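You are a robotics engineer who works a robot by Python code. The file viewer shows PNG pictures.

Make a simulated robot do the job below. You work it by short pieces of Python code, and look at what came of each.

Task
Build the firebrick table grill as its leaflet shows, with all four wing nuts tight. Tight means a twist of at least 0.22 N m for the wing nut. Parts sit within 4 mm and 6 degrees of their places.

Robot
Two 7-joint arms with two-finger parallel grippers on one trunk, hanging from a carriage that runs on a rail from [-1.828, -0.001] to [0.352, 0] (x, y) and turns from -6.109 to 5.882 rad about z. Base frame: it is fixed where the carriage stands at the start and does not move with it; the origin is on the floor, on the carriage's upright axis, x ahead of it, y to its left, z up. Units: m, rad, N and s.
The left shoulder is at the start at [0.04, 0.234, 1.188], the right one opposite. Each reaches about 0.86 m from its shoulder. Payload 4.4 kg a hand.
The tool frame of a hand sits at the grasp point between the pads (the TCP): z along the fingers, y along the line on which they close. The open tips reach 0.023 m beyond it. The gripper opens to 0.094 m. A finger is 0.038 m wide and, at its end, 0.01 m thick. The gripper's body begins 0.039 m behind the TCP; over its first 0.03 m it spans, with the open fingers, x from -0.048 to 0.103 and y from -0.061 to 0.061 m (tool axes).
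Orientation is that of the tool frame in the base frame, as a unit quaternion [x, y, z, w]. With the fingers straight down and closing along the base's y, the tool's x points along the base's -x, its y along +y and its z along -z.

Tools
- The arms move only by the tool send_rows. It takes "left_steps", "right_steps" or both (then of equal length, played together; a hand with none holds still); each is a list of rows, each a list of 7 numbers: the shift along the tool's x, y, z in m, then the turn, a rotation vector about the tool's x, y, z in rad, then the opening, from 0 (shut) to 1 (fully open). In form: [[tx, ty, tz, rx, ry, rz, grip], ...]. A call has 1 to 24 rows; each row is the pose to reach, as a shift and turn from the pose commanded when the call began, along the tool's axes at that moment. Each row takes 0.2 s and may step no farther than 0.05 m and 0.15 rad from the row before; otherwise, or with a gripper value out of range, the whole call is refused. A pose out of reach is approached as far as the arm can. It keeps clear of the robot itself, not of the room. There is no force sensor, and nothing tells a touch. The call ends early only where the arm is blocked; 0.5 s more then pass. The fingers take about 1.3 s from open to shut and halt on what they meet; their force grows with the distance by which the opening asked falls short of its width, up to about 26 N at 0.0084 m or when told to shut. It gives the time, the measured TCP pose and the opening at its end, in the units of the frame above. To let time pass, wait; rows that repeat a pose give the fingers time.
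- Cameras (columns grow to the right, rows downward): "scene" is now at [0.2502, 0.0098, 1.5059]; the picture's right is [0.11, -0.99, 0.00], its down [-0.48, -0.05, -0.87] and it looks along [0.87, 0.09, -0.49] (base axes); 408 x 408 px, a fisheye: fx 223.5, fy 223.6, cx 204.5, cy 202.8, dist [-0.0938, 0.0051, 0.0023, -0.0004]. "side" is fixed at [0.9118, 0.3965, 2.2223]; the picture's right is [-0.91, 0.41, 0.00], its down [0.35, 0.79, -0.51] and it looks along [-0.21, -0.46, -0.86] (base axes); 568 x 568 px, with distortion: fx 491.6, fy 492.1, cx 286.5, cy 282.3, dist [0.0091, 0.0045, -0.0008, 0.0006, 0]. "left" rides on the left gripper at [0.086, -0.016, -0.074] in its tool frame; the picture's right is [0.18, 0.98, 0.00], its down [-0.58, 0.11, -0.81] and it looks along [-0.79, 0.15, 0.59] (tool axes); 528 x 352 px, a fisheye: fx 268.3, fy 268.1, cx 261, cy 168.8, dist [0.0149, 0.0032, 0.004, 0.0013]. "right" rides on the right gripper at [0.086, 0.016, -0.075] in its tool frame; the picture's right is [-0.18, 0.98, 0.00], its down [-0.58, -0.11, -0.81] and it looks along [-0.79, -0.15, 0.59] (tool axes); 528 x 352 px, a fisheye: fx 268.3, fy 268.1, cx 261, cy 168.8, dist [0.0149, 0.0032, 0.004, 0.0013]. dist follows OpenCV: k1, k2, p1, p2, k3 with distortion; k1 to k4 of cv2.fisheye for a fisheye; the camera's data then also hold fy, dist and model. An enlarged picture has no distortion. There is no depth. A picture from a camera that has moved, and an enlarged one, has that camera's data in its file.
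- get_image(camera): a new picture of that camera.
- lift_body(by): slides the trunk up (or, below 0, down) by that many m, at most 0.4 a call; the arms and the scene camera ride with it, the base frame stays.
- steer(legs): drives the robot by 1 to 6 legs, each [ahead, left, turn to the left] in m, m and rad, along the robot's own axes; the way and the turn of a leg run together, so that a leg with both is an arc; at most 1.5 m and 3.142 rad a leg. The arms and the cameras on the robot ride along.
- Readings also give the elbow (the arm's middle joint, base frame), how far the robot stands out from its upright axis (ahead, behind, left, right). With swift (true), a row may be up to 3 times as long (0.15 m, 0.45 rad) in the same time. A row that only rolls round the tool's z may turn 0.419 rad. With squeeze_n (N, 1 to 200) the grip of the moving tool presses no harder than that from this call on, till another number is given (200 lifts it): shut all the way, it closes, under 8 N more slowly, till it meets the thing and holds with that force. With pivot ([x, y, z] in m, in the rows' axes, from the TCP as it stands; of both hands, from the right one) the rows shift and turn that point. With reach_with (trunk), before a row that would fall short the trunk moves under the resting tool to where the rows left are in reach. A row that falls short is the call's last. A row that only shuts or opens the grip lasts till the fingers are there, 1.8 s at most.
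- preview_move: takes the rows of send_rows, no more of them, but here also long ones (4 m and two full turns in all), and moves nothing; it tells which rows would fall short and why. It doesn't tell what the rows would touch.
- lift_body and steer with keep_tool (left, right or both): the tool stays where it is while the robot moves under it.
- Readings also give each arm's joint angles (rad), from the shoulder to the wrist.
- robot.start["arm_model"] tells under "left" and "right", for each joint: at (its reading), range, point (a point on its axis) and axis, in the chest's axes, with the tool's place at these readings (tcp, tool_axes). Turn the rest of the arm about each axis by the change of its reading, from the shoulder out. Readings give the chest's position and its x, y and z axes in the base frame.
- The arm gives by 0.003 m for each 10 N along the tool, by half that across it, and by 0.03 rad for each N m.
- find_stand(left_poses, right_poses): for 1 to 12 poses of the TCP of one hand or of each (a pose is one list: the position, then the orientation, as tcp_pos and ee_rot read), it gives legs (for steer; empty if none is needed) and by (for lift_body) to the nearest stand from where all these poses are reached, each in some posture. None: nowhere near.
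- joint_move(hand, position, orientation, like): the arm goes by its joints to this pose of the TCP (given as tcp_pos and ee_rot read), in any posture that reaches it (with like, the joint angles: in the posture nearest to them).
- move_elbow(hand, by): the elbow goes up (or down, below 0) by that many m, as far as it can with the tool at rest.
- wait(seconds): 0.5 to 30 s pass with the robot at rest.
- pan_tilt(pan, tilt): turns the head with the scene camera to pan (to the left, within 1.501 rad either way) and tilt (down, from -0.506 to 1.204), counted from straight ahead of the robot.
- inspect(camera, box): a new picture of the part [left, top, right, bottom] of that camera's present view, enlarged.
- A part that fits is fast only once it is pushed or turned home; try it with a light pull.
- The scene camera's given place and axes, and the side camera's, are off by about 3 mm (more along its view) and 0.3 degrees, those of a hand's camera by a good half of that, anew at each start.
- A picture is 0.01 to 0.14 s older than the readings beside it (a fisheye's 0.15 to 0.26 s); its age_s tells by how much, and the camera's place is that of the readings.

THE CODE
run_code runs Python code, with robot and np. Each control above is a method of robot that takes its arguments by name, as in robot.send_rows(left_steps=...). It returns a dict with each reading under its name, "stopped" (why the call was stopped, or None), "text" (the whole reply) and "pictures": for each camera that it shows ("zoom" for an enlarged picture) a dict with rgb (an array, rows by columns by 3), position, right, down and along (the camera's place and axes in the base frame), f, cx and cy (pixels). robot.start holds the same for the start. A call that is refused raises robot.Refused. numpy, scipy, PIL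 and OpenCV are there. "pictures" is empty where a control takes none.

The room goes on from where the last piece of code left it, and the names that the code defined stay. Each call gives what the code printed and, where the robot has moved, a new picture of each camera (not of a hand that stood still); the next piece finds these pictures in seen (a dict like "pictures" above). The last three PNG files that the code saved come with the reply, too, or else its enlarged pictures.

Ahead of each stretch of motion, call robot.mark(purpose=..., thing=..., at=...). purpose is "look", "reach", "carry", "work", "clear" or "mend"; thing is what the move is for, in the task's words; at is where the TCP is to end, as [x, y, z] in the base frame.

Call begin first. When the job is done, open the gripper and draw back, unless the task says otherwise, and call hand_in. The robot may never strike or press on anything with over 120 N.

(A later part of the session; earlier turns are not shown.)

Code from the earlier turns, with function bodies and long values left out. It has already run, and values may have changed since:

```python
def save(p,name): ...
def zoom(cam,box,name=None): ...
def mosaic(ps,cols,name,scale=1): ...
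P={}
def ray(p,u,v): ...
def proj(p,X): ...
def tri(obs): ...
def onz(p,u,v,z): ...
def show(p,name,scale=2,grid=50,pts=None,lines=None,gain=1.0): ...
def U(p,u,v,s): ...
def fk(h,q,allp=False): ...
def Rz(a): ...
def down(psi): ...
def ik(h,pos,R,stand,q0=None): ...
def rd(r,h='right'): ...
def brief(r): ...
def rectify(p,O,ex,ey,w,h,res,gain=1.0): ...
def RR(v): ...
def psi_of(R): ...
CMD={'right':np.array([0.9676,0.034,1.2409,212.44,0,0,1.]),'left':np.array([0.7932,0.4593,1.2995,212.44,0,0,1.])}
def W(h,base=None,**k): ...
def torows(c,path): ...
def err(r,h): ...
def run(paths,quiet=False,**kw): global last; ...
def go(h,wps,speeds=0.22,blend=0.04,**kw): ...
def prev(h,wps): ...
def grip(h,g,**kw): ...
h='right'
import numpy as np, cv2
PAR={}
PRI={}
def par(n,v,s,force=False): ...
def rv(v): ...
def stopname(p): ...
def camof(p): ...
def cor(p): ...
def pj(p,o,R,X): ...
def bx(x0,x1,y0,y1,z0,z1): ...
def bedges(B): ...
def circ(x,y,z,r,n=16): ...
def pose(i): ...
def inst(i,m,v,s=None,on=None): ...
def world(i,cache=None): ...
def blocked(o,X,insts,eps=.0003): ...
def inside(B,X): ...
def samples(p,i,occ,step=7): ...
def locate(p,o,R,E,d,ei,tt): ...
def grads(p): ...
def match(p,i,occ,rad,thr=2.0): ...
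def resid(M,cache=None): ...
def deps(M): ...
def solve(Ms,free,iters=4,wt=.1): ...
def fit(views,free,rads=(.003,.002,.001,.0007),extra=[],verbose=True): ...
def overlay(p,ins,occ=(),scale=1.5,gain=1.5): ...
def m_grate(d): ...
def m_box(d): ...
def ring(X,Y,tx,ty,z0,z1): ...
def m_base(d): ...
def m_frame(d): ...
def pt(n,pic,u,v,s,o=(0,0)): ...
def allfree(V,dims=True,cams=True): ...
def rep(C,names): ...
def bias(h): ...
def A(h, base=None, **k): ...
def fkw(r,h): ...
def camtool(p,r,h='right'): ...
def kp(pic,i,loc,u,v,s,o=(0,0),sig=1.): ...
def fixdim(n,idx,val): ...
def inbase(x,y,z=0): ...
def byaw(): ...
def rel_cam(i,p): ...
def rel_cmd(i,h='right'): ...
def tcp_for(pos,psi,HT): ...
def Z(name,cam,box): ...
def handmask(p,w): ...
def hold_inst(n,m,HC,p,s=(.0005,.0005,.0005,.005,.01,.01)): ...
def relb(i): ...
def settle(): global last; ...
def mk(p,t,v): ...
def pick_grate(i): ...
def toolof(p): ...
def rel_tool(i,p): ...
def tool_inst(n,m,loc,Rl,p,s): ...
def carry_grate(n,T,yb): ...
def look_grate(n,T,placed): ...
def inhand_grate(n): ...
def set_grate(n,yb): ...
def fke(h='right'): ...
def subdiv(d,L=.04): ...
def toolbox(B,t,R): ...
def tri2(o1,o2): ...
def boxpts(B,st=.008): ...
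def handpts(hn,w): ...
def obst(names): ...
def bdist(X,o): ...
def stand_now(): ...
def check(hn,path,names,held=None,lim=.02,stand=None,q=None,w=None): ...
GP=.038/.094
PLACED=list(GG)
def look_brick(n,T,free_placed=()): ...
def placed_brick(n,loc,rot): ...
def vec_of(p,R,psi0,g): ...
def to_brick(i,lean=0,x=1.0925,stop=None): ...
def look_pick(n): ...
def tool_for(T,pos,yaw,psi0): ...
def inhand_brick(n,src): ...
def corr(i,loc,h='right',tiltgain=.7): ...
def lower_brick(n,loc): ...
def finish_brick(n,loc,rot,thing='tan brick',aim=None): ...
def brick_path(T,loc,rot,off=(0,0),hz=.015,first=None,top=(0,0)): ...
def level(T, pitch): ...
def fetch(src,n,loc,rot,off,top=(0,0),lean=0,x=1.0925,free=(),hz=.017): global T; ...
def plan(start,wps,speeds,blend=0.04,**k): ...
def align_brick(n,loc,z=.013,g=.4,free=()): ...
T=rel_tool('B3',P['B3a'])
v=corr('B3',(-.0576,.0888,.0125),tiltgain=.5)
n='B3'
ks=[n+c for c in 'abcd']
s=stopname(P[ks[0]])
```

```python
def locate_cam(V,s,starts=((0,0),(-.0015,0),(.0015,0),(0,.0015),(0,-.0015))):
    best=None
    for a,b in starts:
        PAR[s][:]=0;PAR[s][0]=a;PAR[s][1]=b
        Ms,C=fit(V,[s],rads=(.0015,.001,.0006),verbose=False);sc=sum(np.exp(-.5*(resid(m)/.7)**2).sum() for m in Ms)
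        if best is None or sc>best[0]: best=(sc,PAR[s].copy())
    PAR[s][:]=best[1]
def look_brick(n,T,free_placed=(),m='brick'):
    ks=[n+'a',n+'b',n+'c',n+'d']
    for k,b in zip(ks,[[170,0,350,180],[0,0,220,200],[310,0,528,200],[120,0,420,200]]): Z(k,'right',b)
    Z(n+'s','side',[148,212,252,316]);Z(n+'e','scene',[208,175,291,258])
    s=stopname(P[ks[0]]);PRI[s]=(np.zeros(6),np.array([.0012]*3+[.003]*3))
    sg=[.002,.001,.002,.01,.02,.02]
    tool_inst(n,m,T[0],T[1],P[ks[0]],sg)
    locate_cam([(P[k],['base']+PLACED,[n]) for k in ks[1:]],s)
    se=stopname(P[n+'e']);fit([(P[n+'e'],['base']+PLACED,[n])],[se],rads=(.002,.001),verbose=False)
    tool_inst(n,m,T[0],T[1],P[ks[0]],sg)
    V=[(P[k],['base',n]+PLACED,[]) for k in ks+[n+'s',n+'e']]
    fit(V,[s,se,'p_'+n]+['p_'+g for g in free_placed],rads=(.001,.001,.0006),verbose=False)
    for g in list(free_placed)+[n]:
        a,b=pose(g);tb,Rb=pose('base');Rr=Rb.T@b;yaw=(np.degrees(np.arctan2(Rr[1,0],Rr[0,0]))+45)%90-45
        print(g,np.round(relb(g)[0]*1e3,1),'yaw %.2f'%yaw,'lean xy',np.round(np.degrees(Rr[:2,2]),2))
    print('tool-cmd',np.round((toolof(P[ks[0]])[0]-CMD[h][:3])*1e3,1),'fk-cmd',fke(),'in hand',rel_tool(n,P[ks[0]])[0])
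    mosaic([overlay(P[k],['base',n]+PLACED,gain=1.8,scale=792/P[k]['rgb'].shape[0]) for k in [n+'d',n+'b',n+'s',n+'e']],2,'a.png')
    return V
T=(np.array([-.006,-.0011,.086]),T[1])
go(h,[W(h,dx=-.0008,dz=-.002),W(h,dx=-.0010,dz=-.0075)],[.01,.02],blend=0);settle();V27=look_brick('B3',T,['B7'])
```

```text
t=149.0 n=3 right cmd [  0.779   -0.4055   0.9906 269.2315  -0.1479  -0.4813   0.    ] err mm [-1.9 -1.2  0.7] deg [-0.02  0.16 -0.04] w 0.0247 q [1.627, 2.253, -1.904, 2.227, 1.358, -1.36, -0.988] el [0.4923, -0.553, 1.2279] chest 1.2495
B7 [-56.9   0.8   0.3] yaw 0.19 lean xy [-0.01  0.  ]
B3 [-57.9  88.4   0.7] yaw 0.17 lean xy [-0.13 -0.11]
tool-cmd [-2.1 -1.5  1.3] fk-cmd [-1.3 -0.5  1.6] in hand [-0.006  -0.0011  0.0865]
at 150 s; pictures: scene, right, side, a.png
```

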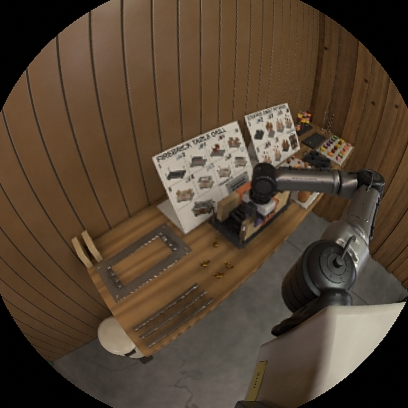

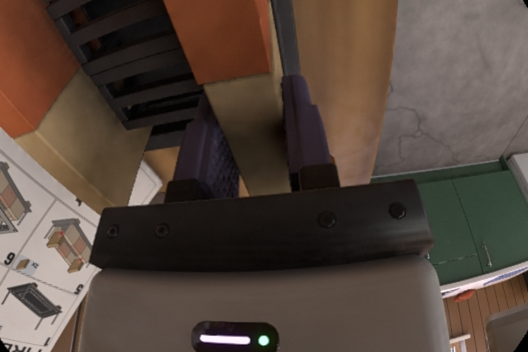

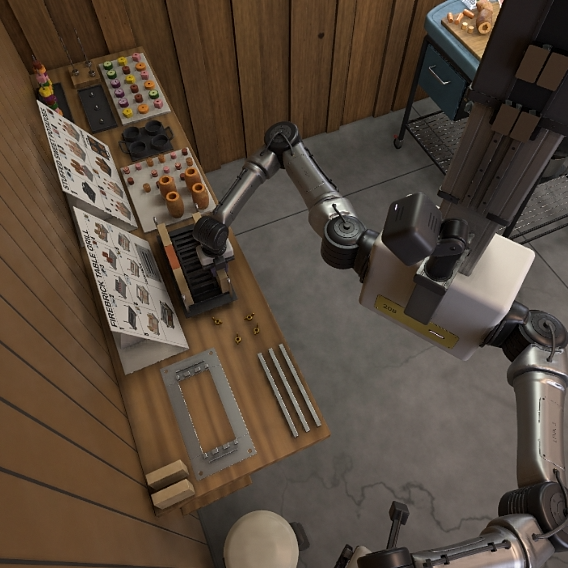

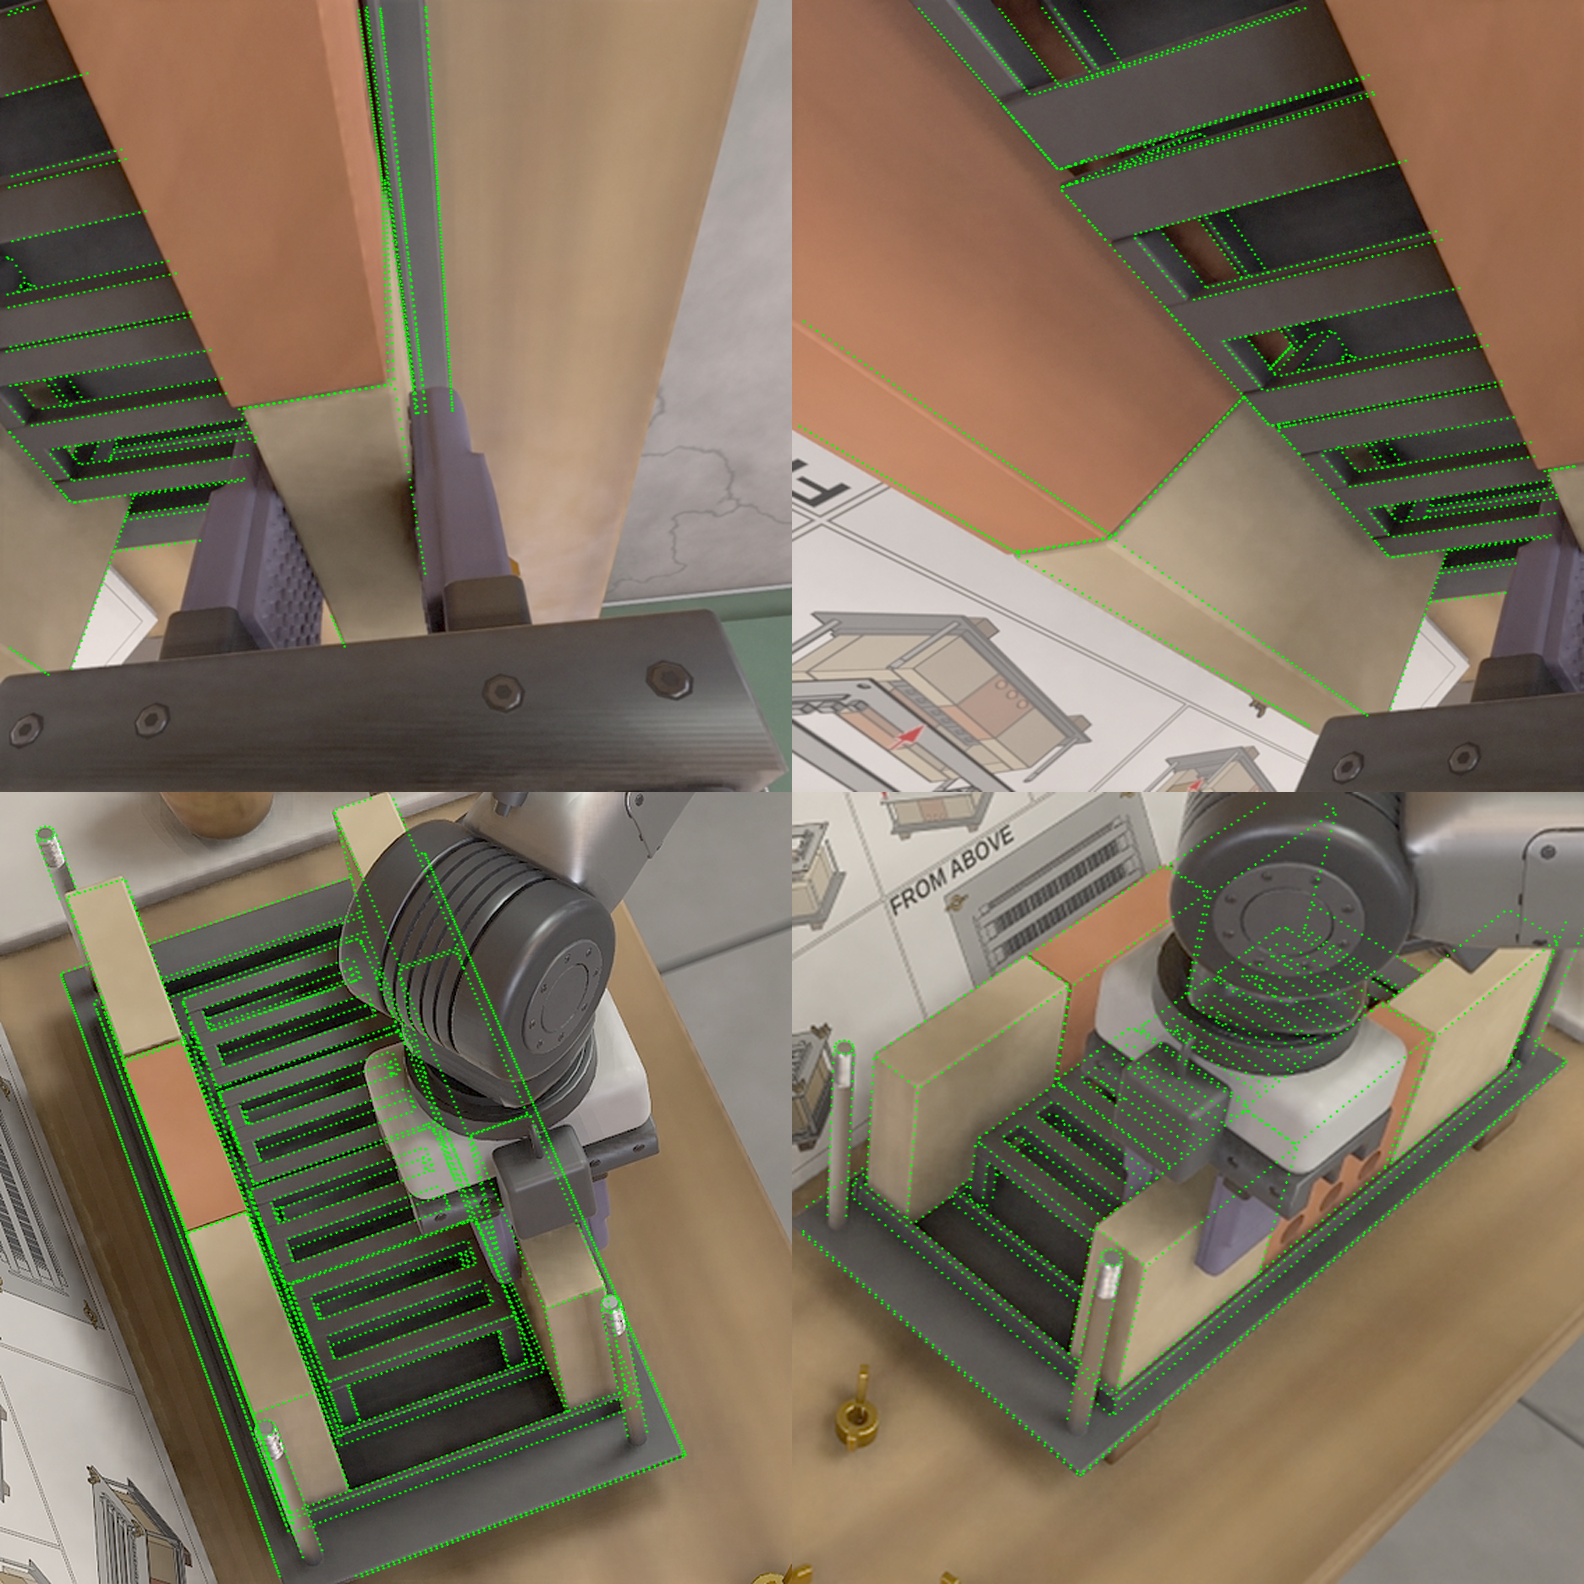

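```python
mk('clear','tan brick',W(h,z=1.07));grip(h,GP,quiet=True);placed_brick('B3',(-.0579,.0886),np.pi/2)
V28=fetch('b2','B2',(-.0004,-.1203),0,(0,0),free=['B4','B6'],hz=.095)
```

```text
ikerr 0.000 q [ 1.42  0.59 -1.67  0.95  1.58 -1.35  0.93] n 22 ['fing-b1 3@21', 'fing-b2 6@21', 'fing-B3 6@0']
t=155.4 n=22 right cmd [  1.0925   0.0815   0.965  180.3      0.16     0.       0.4043] err mm [-3.1 -0.1  0.3] deg [-0.05  0.11  0.04] w 0.0378 q [1.428, 0.586, -1.688, 0.953, 1.59, -1.342, 0.93] el [0.8773, -0.1534, 1.1994] chest 1.2503
B2h:B2 177/189 0.4;
in hand [-0.0066 -0.0012  0.0851] [-0.0331  0.6362  0.3671]
ikerr 0.000 q [ 1.75  2.23 -1.6   1.58  1.46 -1.68 -0.07] n 23 ['fing-b1 12@0', 'held-table 8@0', 'held-B6 9@22', 'held-B4 8@22']
t=161.2 n=23 right cmd [  0.8252  -0.6087   1.0848 179.3932   0.1537  -0.3999   0.    ] err mm [ 0.1 -0.4 -0.3] deg [-0.27  0.29 -0.08] w 0.0252 q [1.632, 2.229, -1.585, 1.583, 1.532, -1.6, -0.072] el [0.5028, -0.5518, 1.2354] chest 1.2488
B4 [-57.9 -88.8   0.4] yaw 0.64 lean xy [-0.   -0.01]
B6 [ 57.5 -88.    0.4] yaw 0.01 lean xy [ 0.03 -0.01]
B2 [  -0.8 -120.9   93.9] yaw -0.01 lean xy [ 0.36 -0.47]
tool-cmd [ 0.  -1.2 -1. ] fk-cmd [-0.  -1.3 -1.1] in hand [-0.0065 -0.0011  0.0852]
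at 162 s; pictures: scene, right, side, a.png
```

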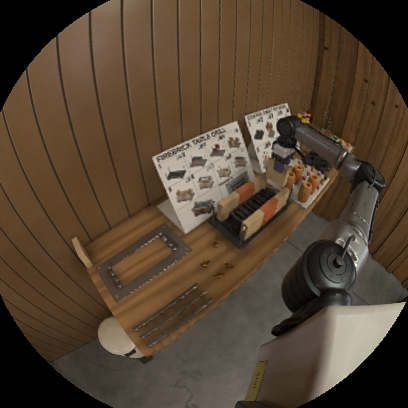

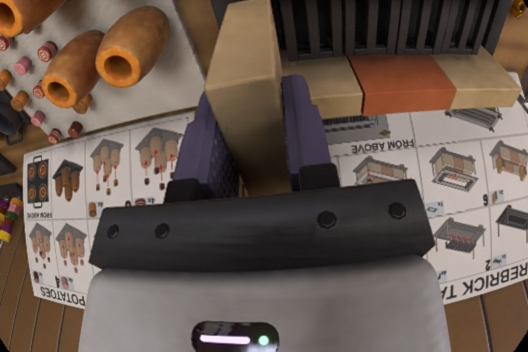

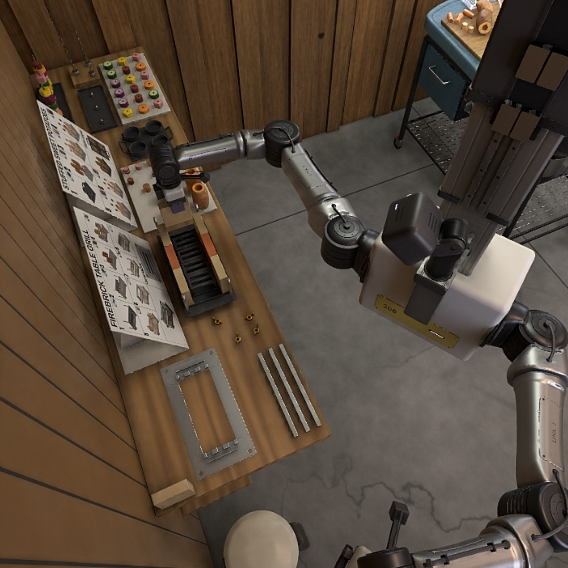

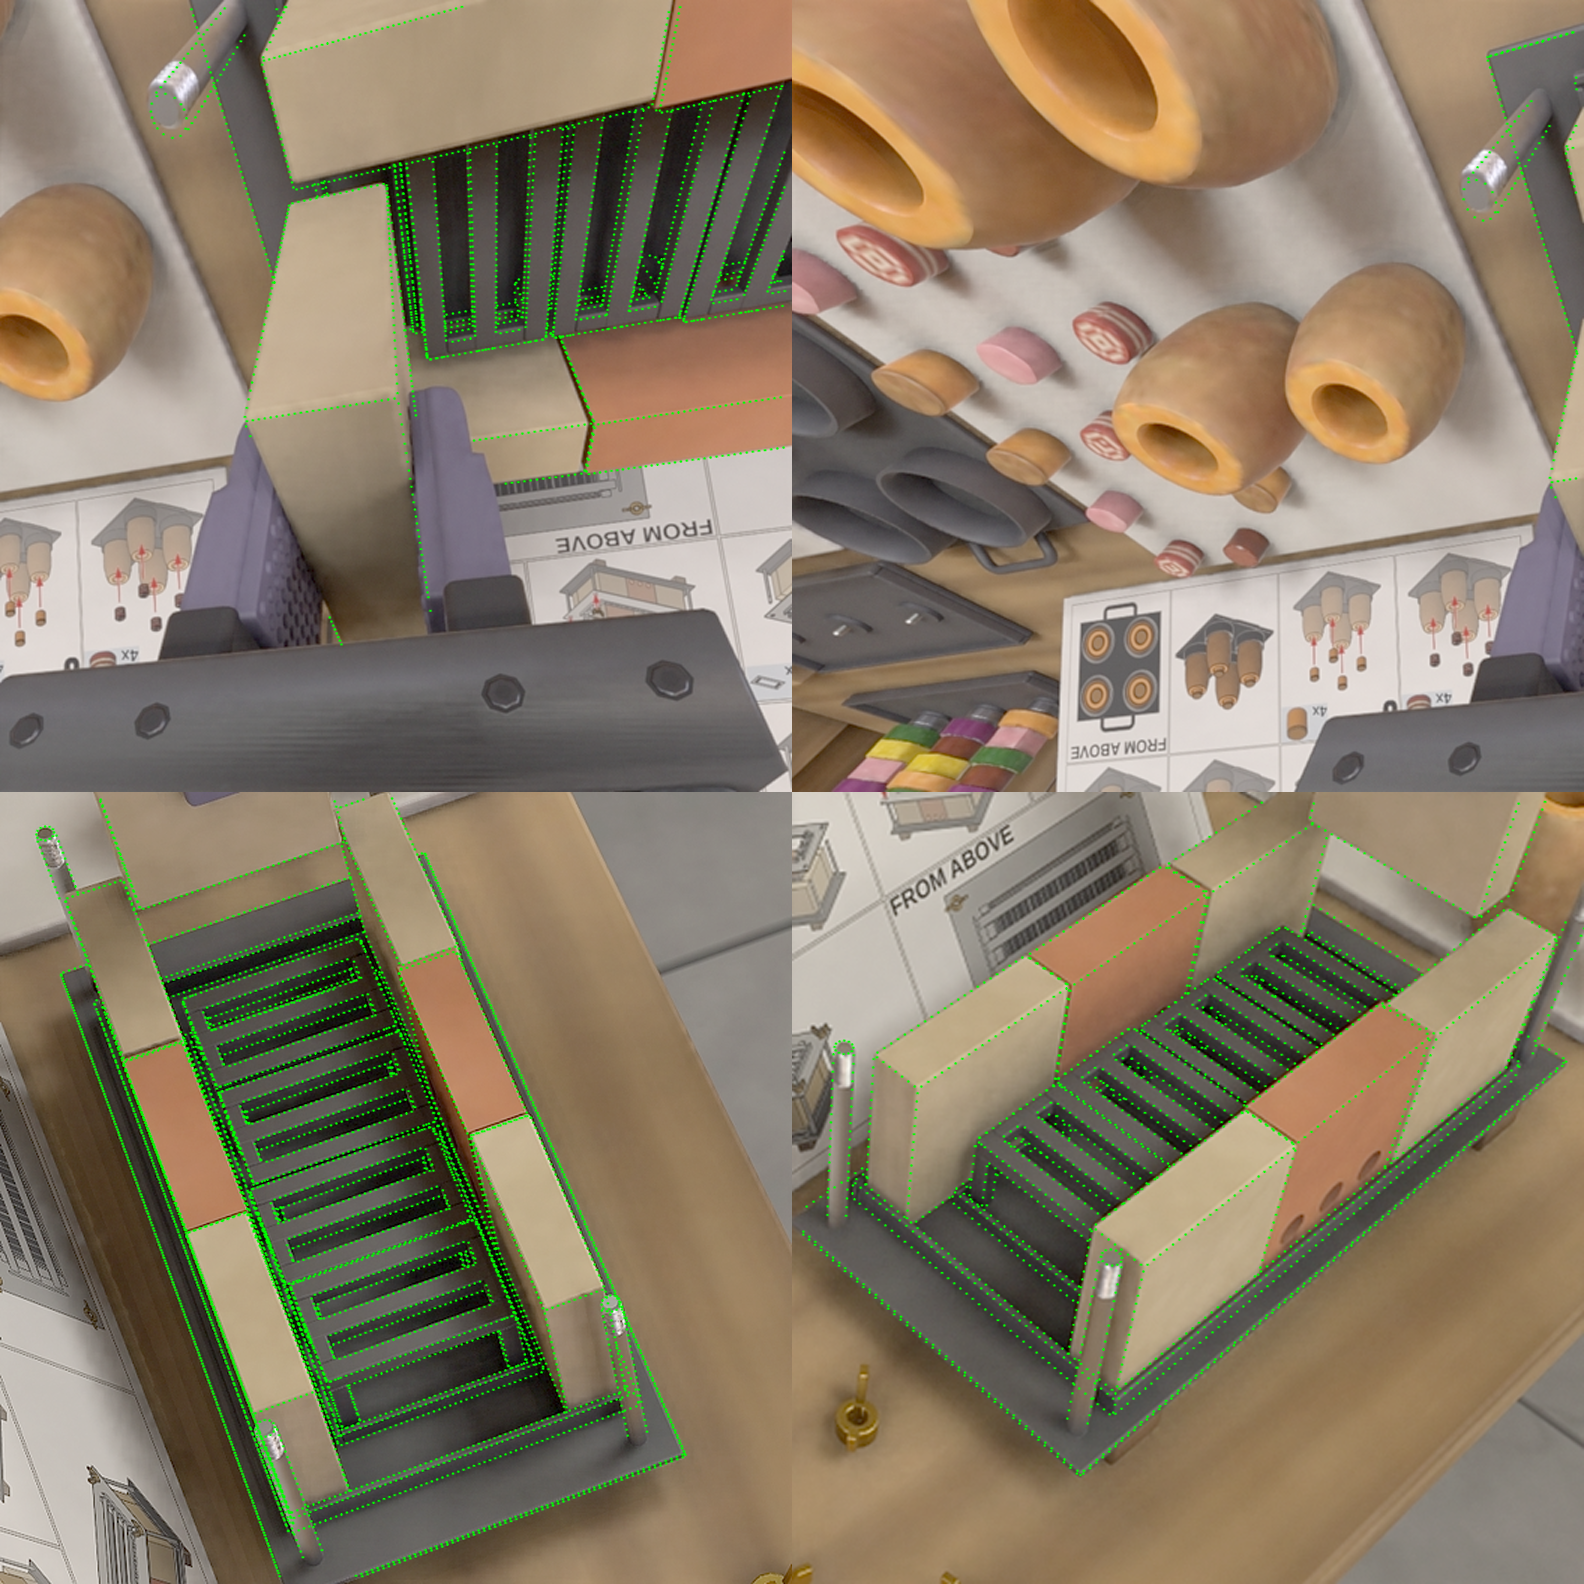

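```python
def enter_end(n,loc):
    T=rel_tool(n,P[n+'a']);v=corr(n,(loc[0],loc[1],.090),tiltgain=.6)
    go(h,[v,W(h,v,dz=-.009)],[.015,.025],blend=0);settle();e=fke();print(e)
    if e[2]>2.5: print('resting on something');return look_brick(n,T)
    go(h,[W(h,dz=-.067)],.07);settle();return look_brick(n,T)
V29=enter_end('B2',(0,-.1203))
```

```text
t=162.7 n=4 right cmd [  0.8257  -0.6077   1.0719 179.408   -0.1303  -0.609    0.    ] err mm [-0.5  0.1  5.2] deg [ 0.01 -0.88  0.25] w 0.0252 q [1.644, 2.241, -1.607, 1.6, 1.527, -1.566, -0.066] el [0.4987, -0.5504, 1.2335] chest 1.2491
[-0.2  0.5  4.2]
resting on something
B2 [   4.1 -119.5   86.5] yaw -0.04 lean xy [-2.24 -0.61]
tool-cmd [ 1.2 -1.   3.4] fk-cmd [-0.2  0.5  4.2] in hand [-0.0077 -0.0011  0.0842]
at 163 s; pictures: scene, right, side, a.png
```

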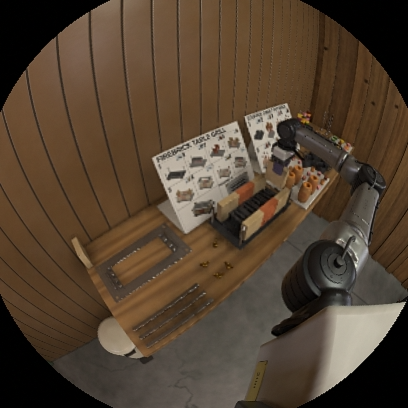

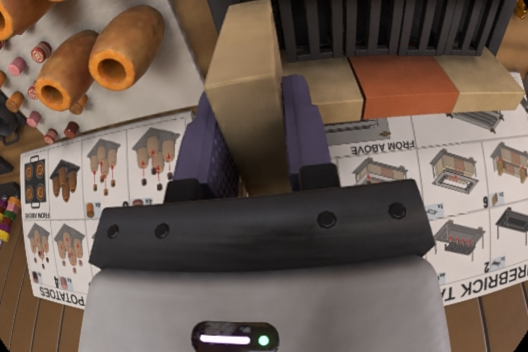

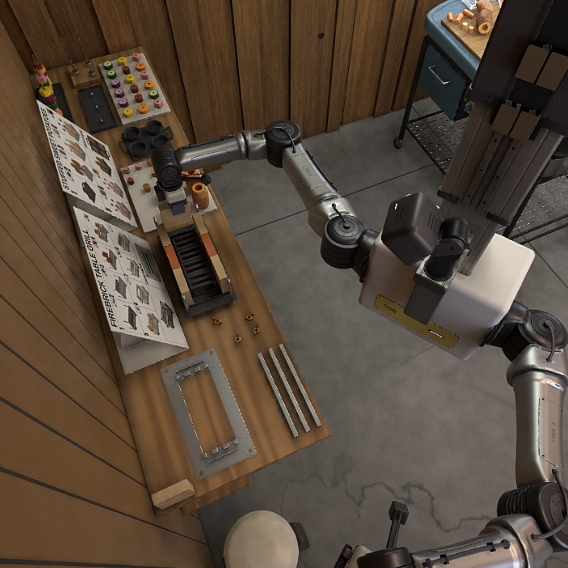

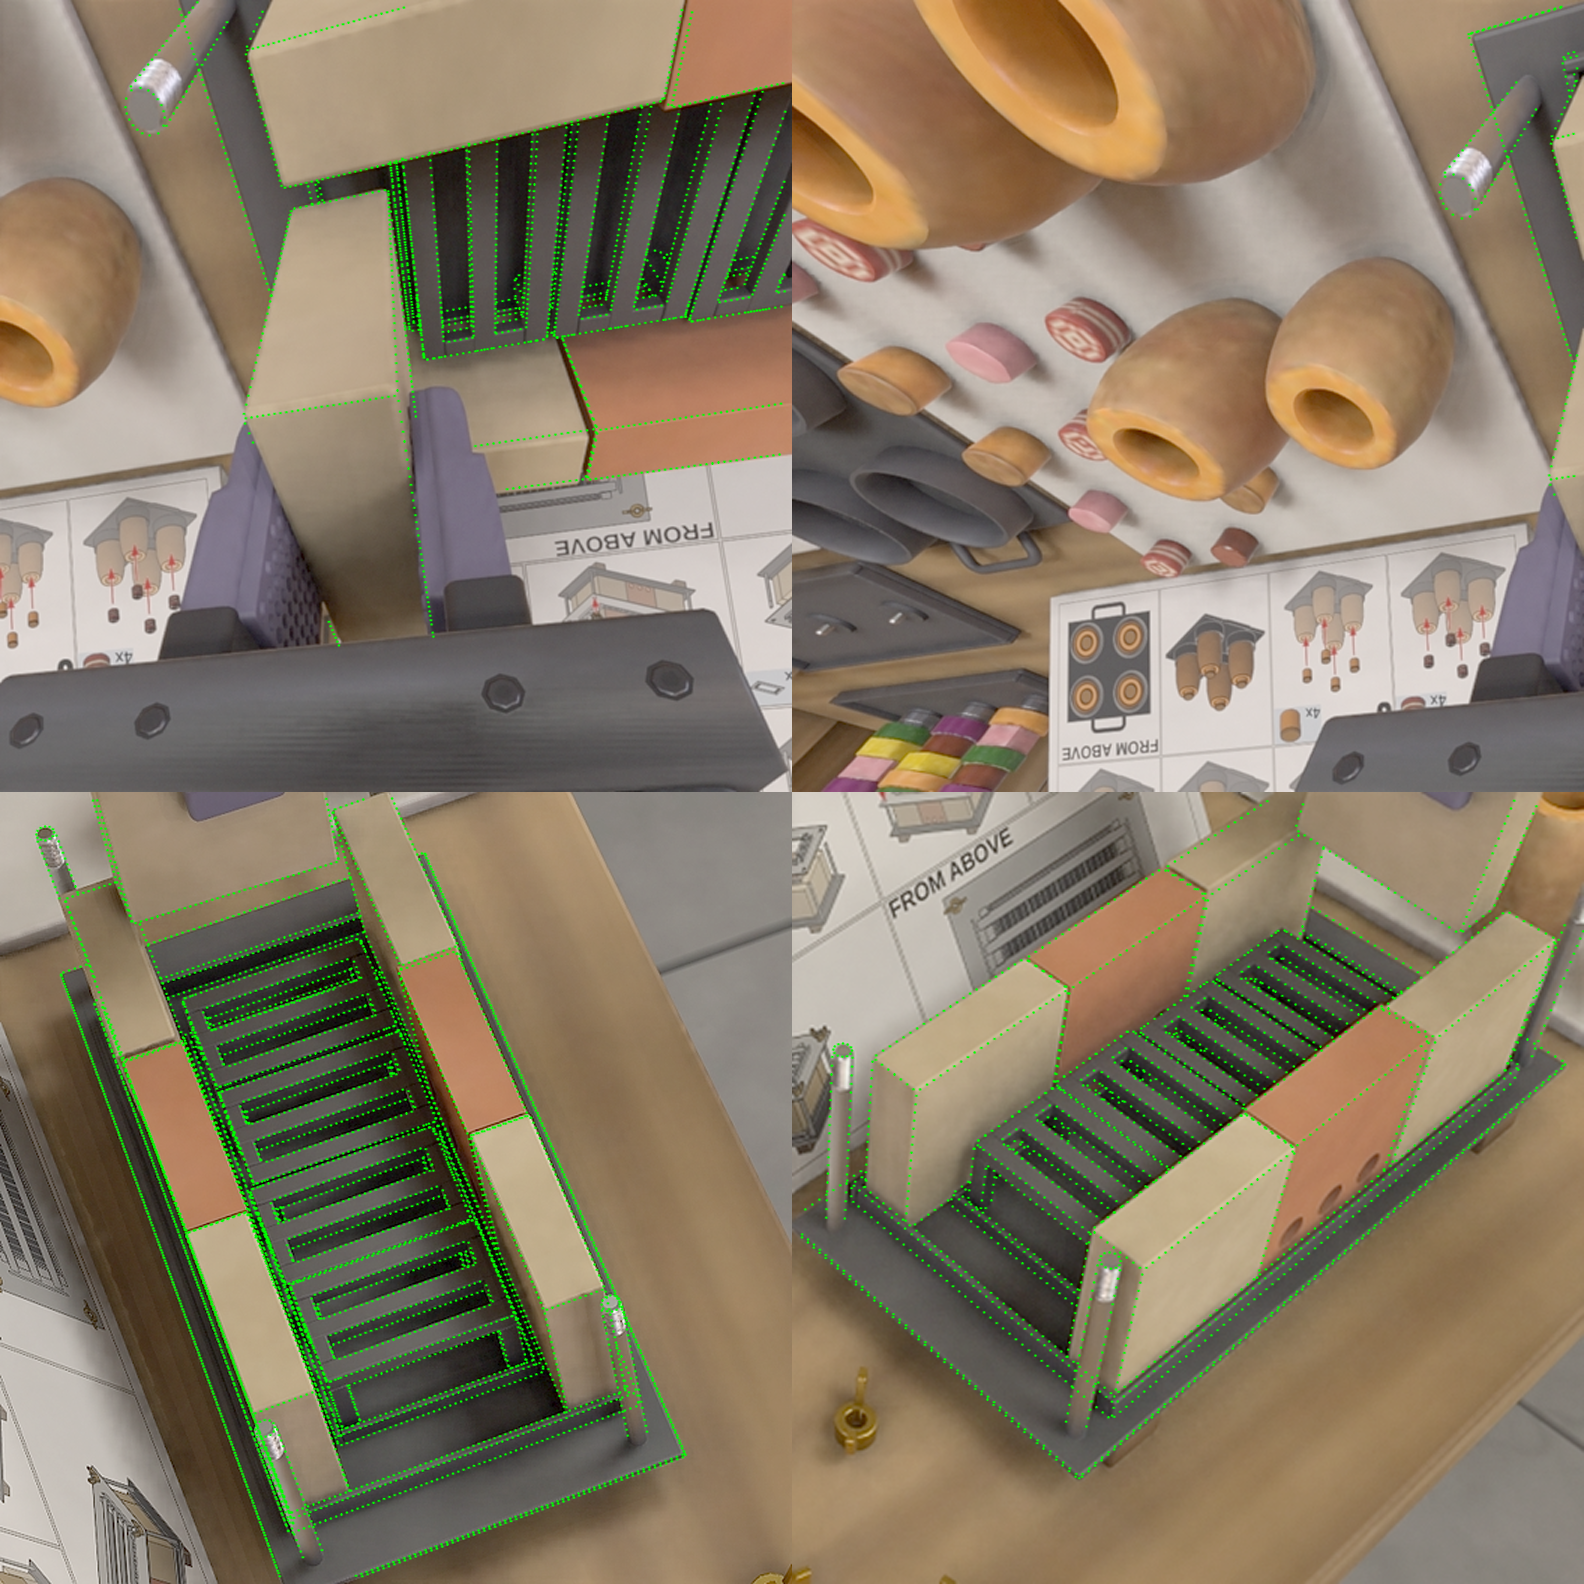

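```python
T=rel_tool('B2',P['B2a']);v=W(h,dz=.0105,dx=-.001,ty=0.1);mk('mend','tan brick',v)
go(h,[W(h,dz=.008),v],[.025,.012],blend=0);settle();V30=look_brick('B2',T,['B6','B4'])
```

```text
t=164.4 n=3 right cmd [  0.8247  -0.6077   1.0824 179.408   -0.1303   0.1      0.    ] err mm [-0.5 -0.2 -1.2] deg [-0.1   0.02  0.02] w 0.0252 q [1.623, 2.229, -1.593, 1.592, 1.534, -1.593, -0.063] el [0.5029, -0.5506, 1.2364] chest 1.2494
B6 [ 57.6 -88.4   0.1] yaw 0.48 lean xy [-0.03 -0.  ]
B4 [-58.2 -88.6   0.4] yaw 0.49 lean xy [-0.07 -0.02]
B2 [   0.2 -118.7   91.1] yaw -0.26 lean xy [-0.32 -0.45]
tool-cmd [ 0.8  0.3 -1.6] fk-cmd [ 0.1  0.3 -1.2] in hand [-0.0085 -0.0011  0.0848]
at 165 s; pictures: scene, right, side, a.png
```

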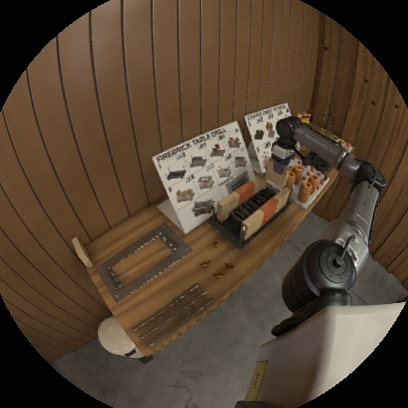

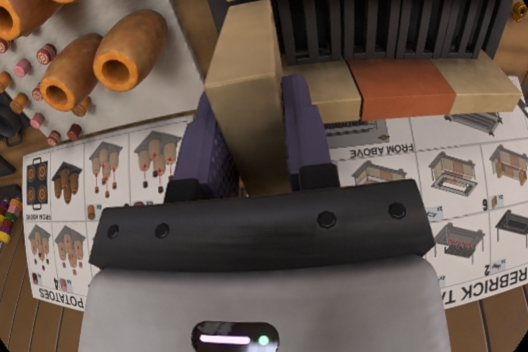

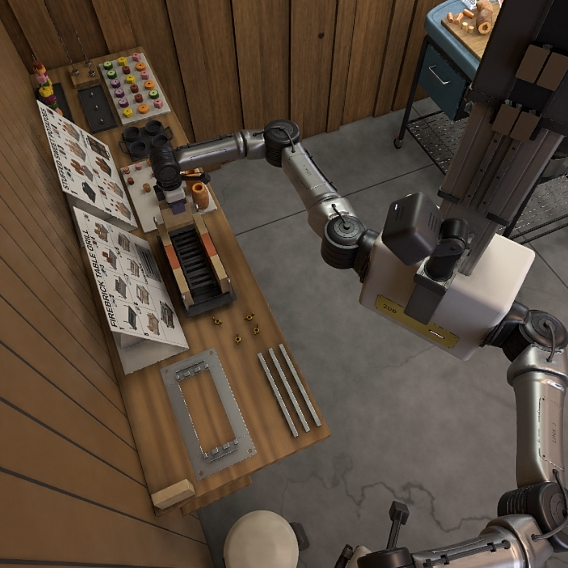

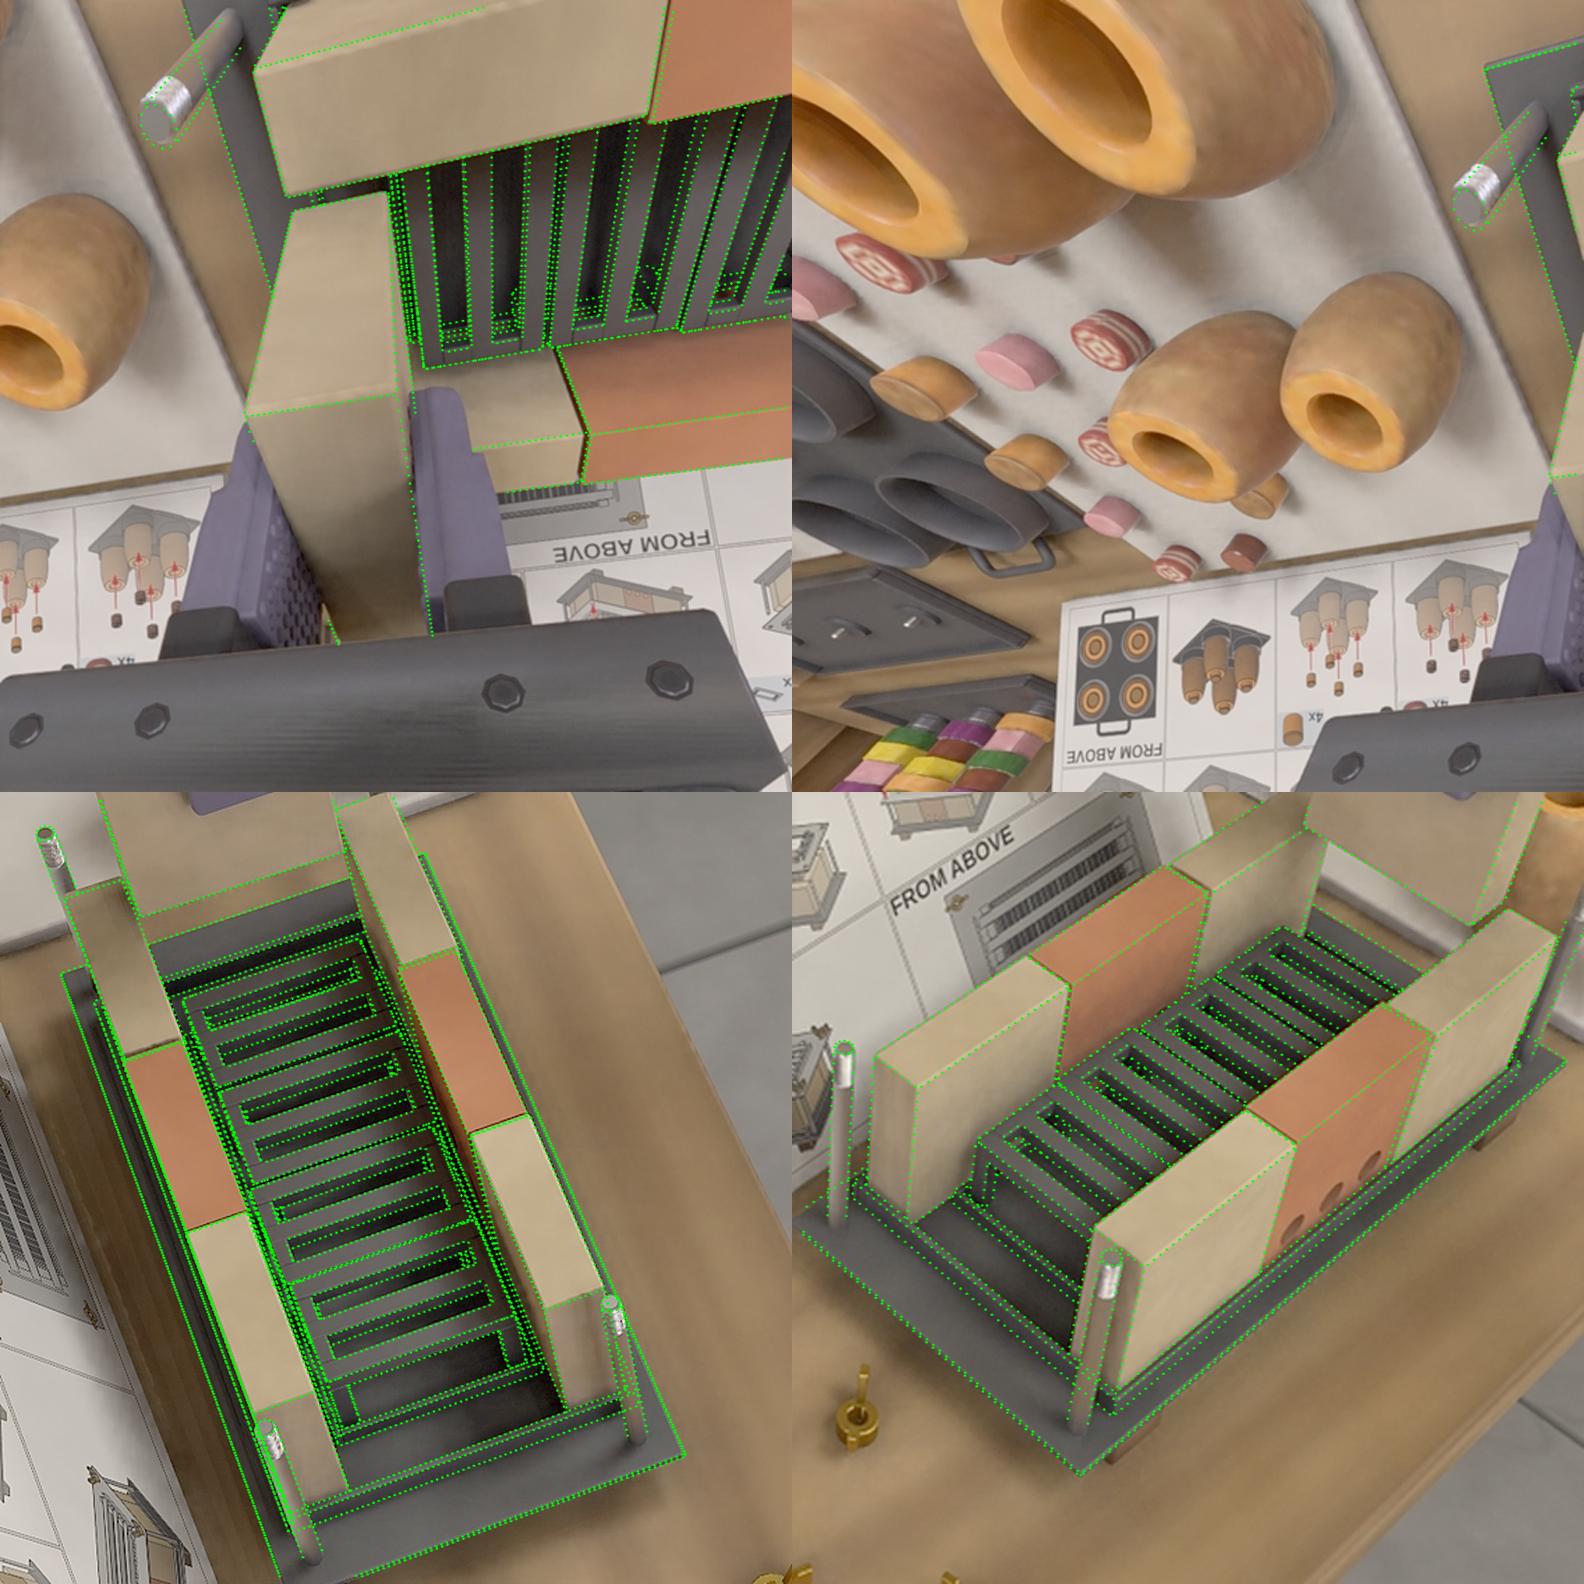

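```python
Z('z1','side',[152,200,212,260]);Z('z2','right',[200,0,300,60])
mosaic([overlay(P['z1'],['B2','B6','B4'],gain=1.6,scale=1.39),show(P['z1'],None,1.39,gain=1.6),overlay(P['z2'],['B2','B6','B4'],gain=1.6),show(P['z2'],None,1.5,gain=1.6)],2,'a.png')
```

```text
at 165 s; pictures: a.png
```

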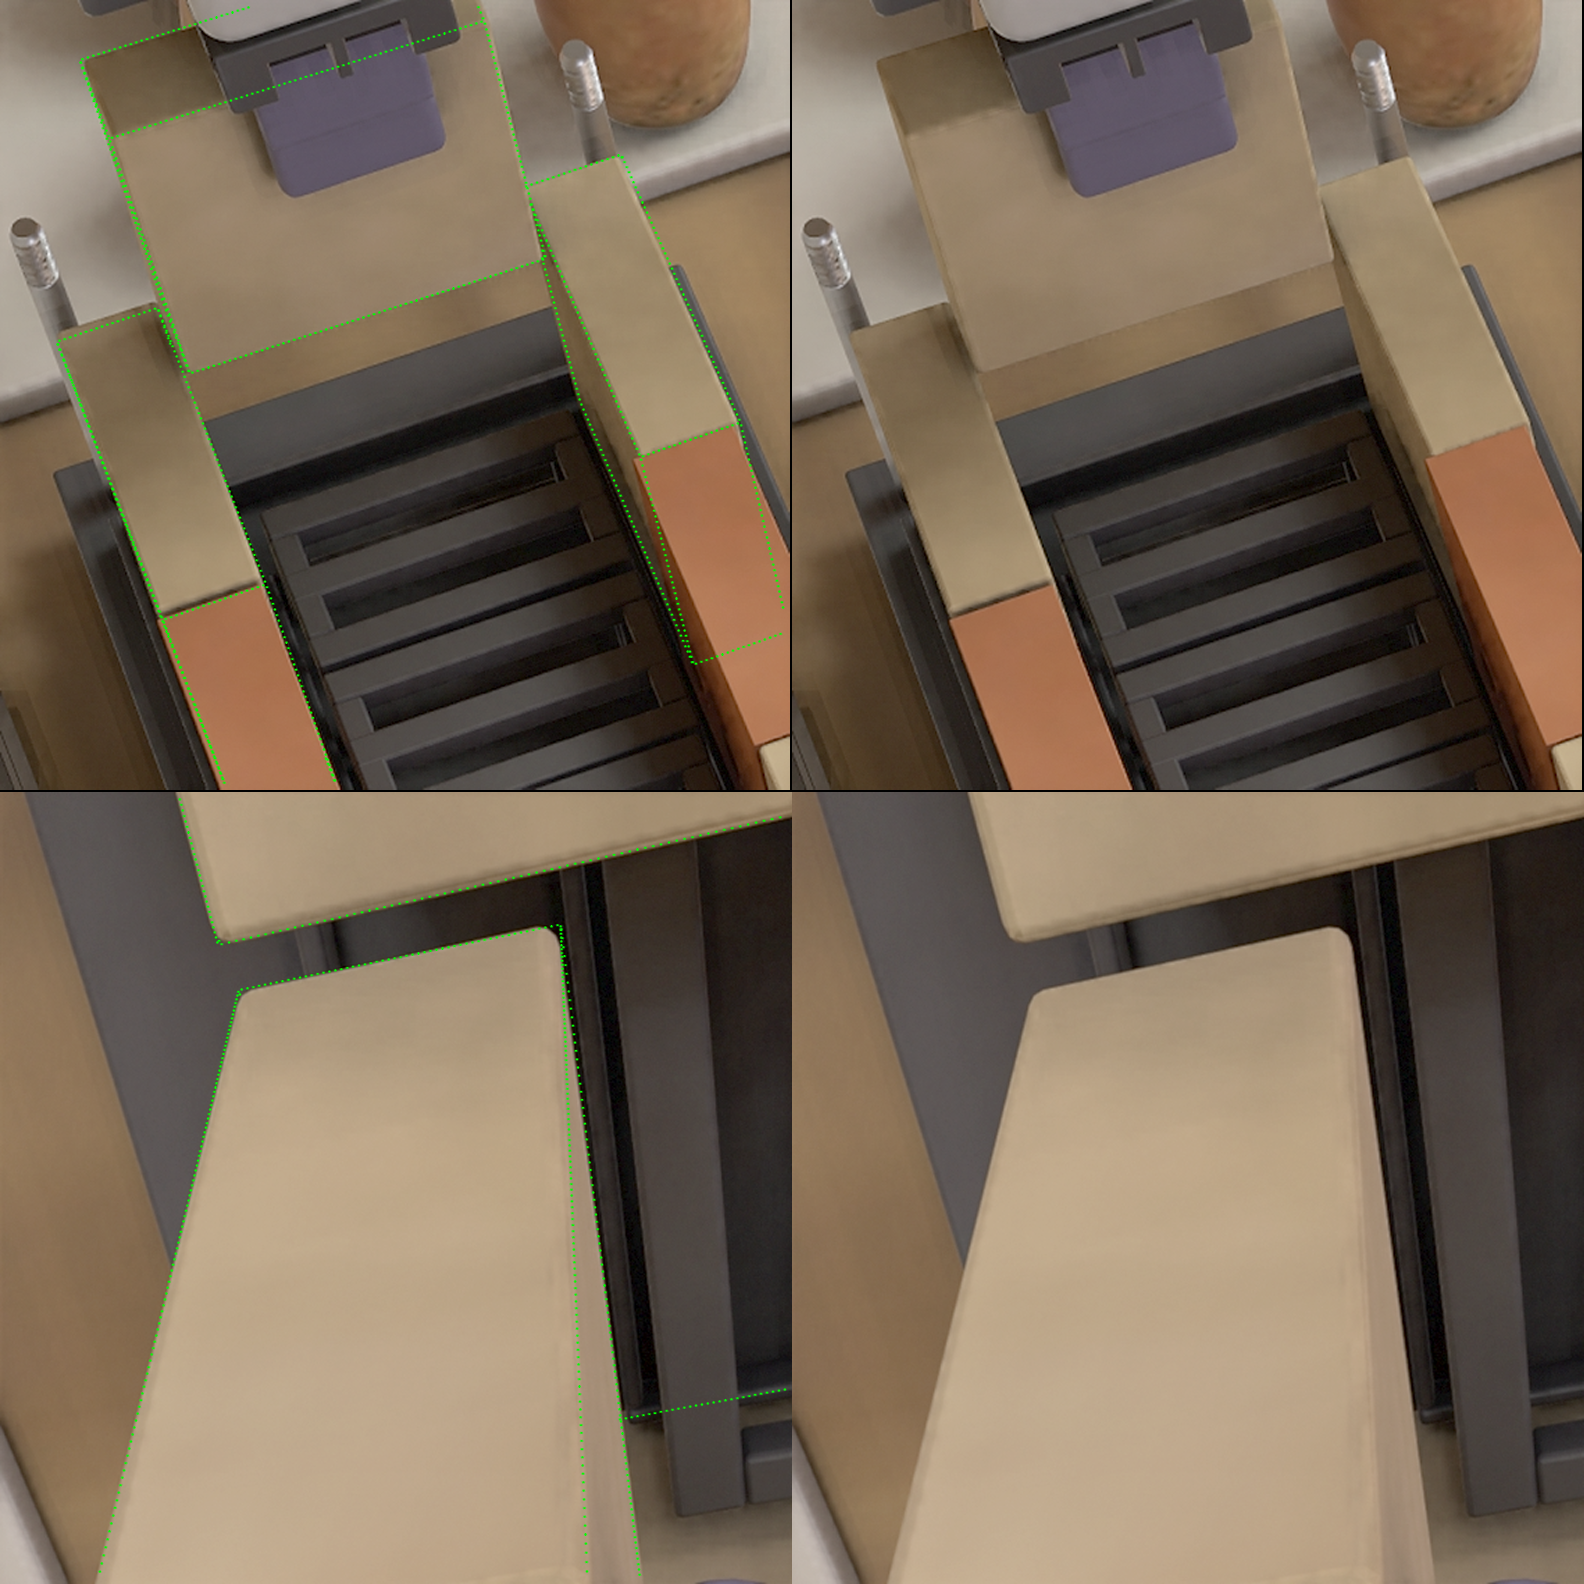

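```python
T=rel_tool('B2',P['B2a']);v=corr('B2',(-.0007,-.1199,.0885),tiltgain=.3);mk('carry','tan brick',W(h,v,dz=-.088))
go(h,[v],.012);settle();V31=look_brick('B2',T)
Z('z1','side',[152,200,212,260]);mosaic([overlay(P['z1'],['B2','B6','B4'],gain=1.6,scale=1.39),show(P['z1'],None,1.39,gain=1.6)],2,'a.png')
```

```text
t=165.6 n=2 right cmd [  0.8239  -0.6088   1.0798 179.6716  -0.2636   0.197    0.    ] err mm [-1.6  0.4 -0.7] deg [ 0.15 -0.08 -0.24] w 0.0252 q [1.641, 2.232, -1.595, 1.592, 1.525, -1.606, -0.066] el [0.4994, -0.5523, 1.2317] chest 1.2477
B2 [  -0.5 -119.5   89.5] yaw -0.29 lean xy [-1.01 -0.54]
tool-cmd [ 0.1  0.4 -1.3] fk-cmd [-1.5  0.4 -0.4] in hand [-0.0083 -0.0011  0.0842]
at 166 s; pictures: scene, side, a.png
```

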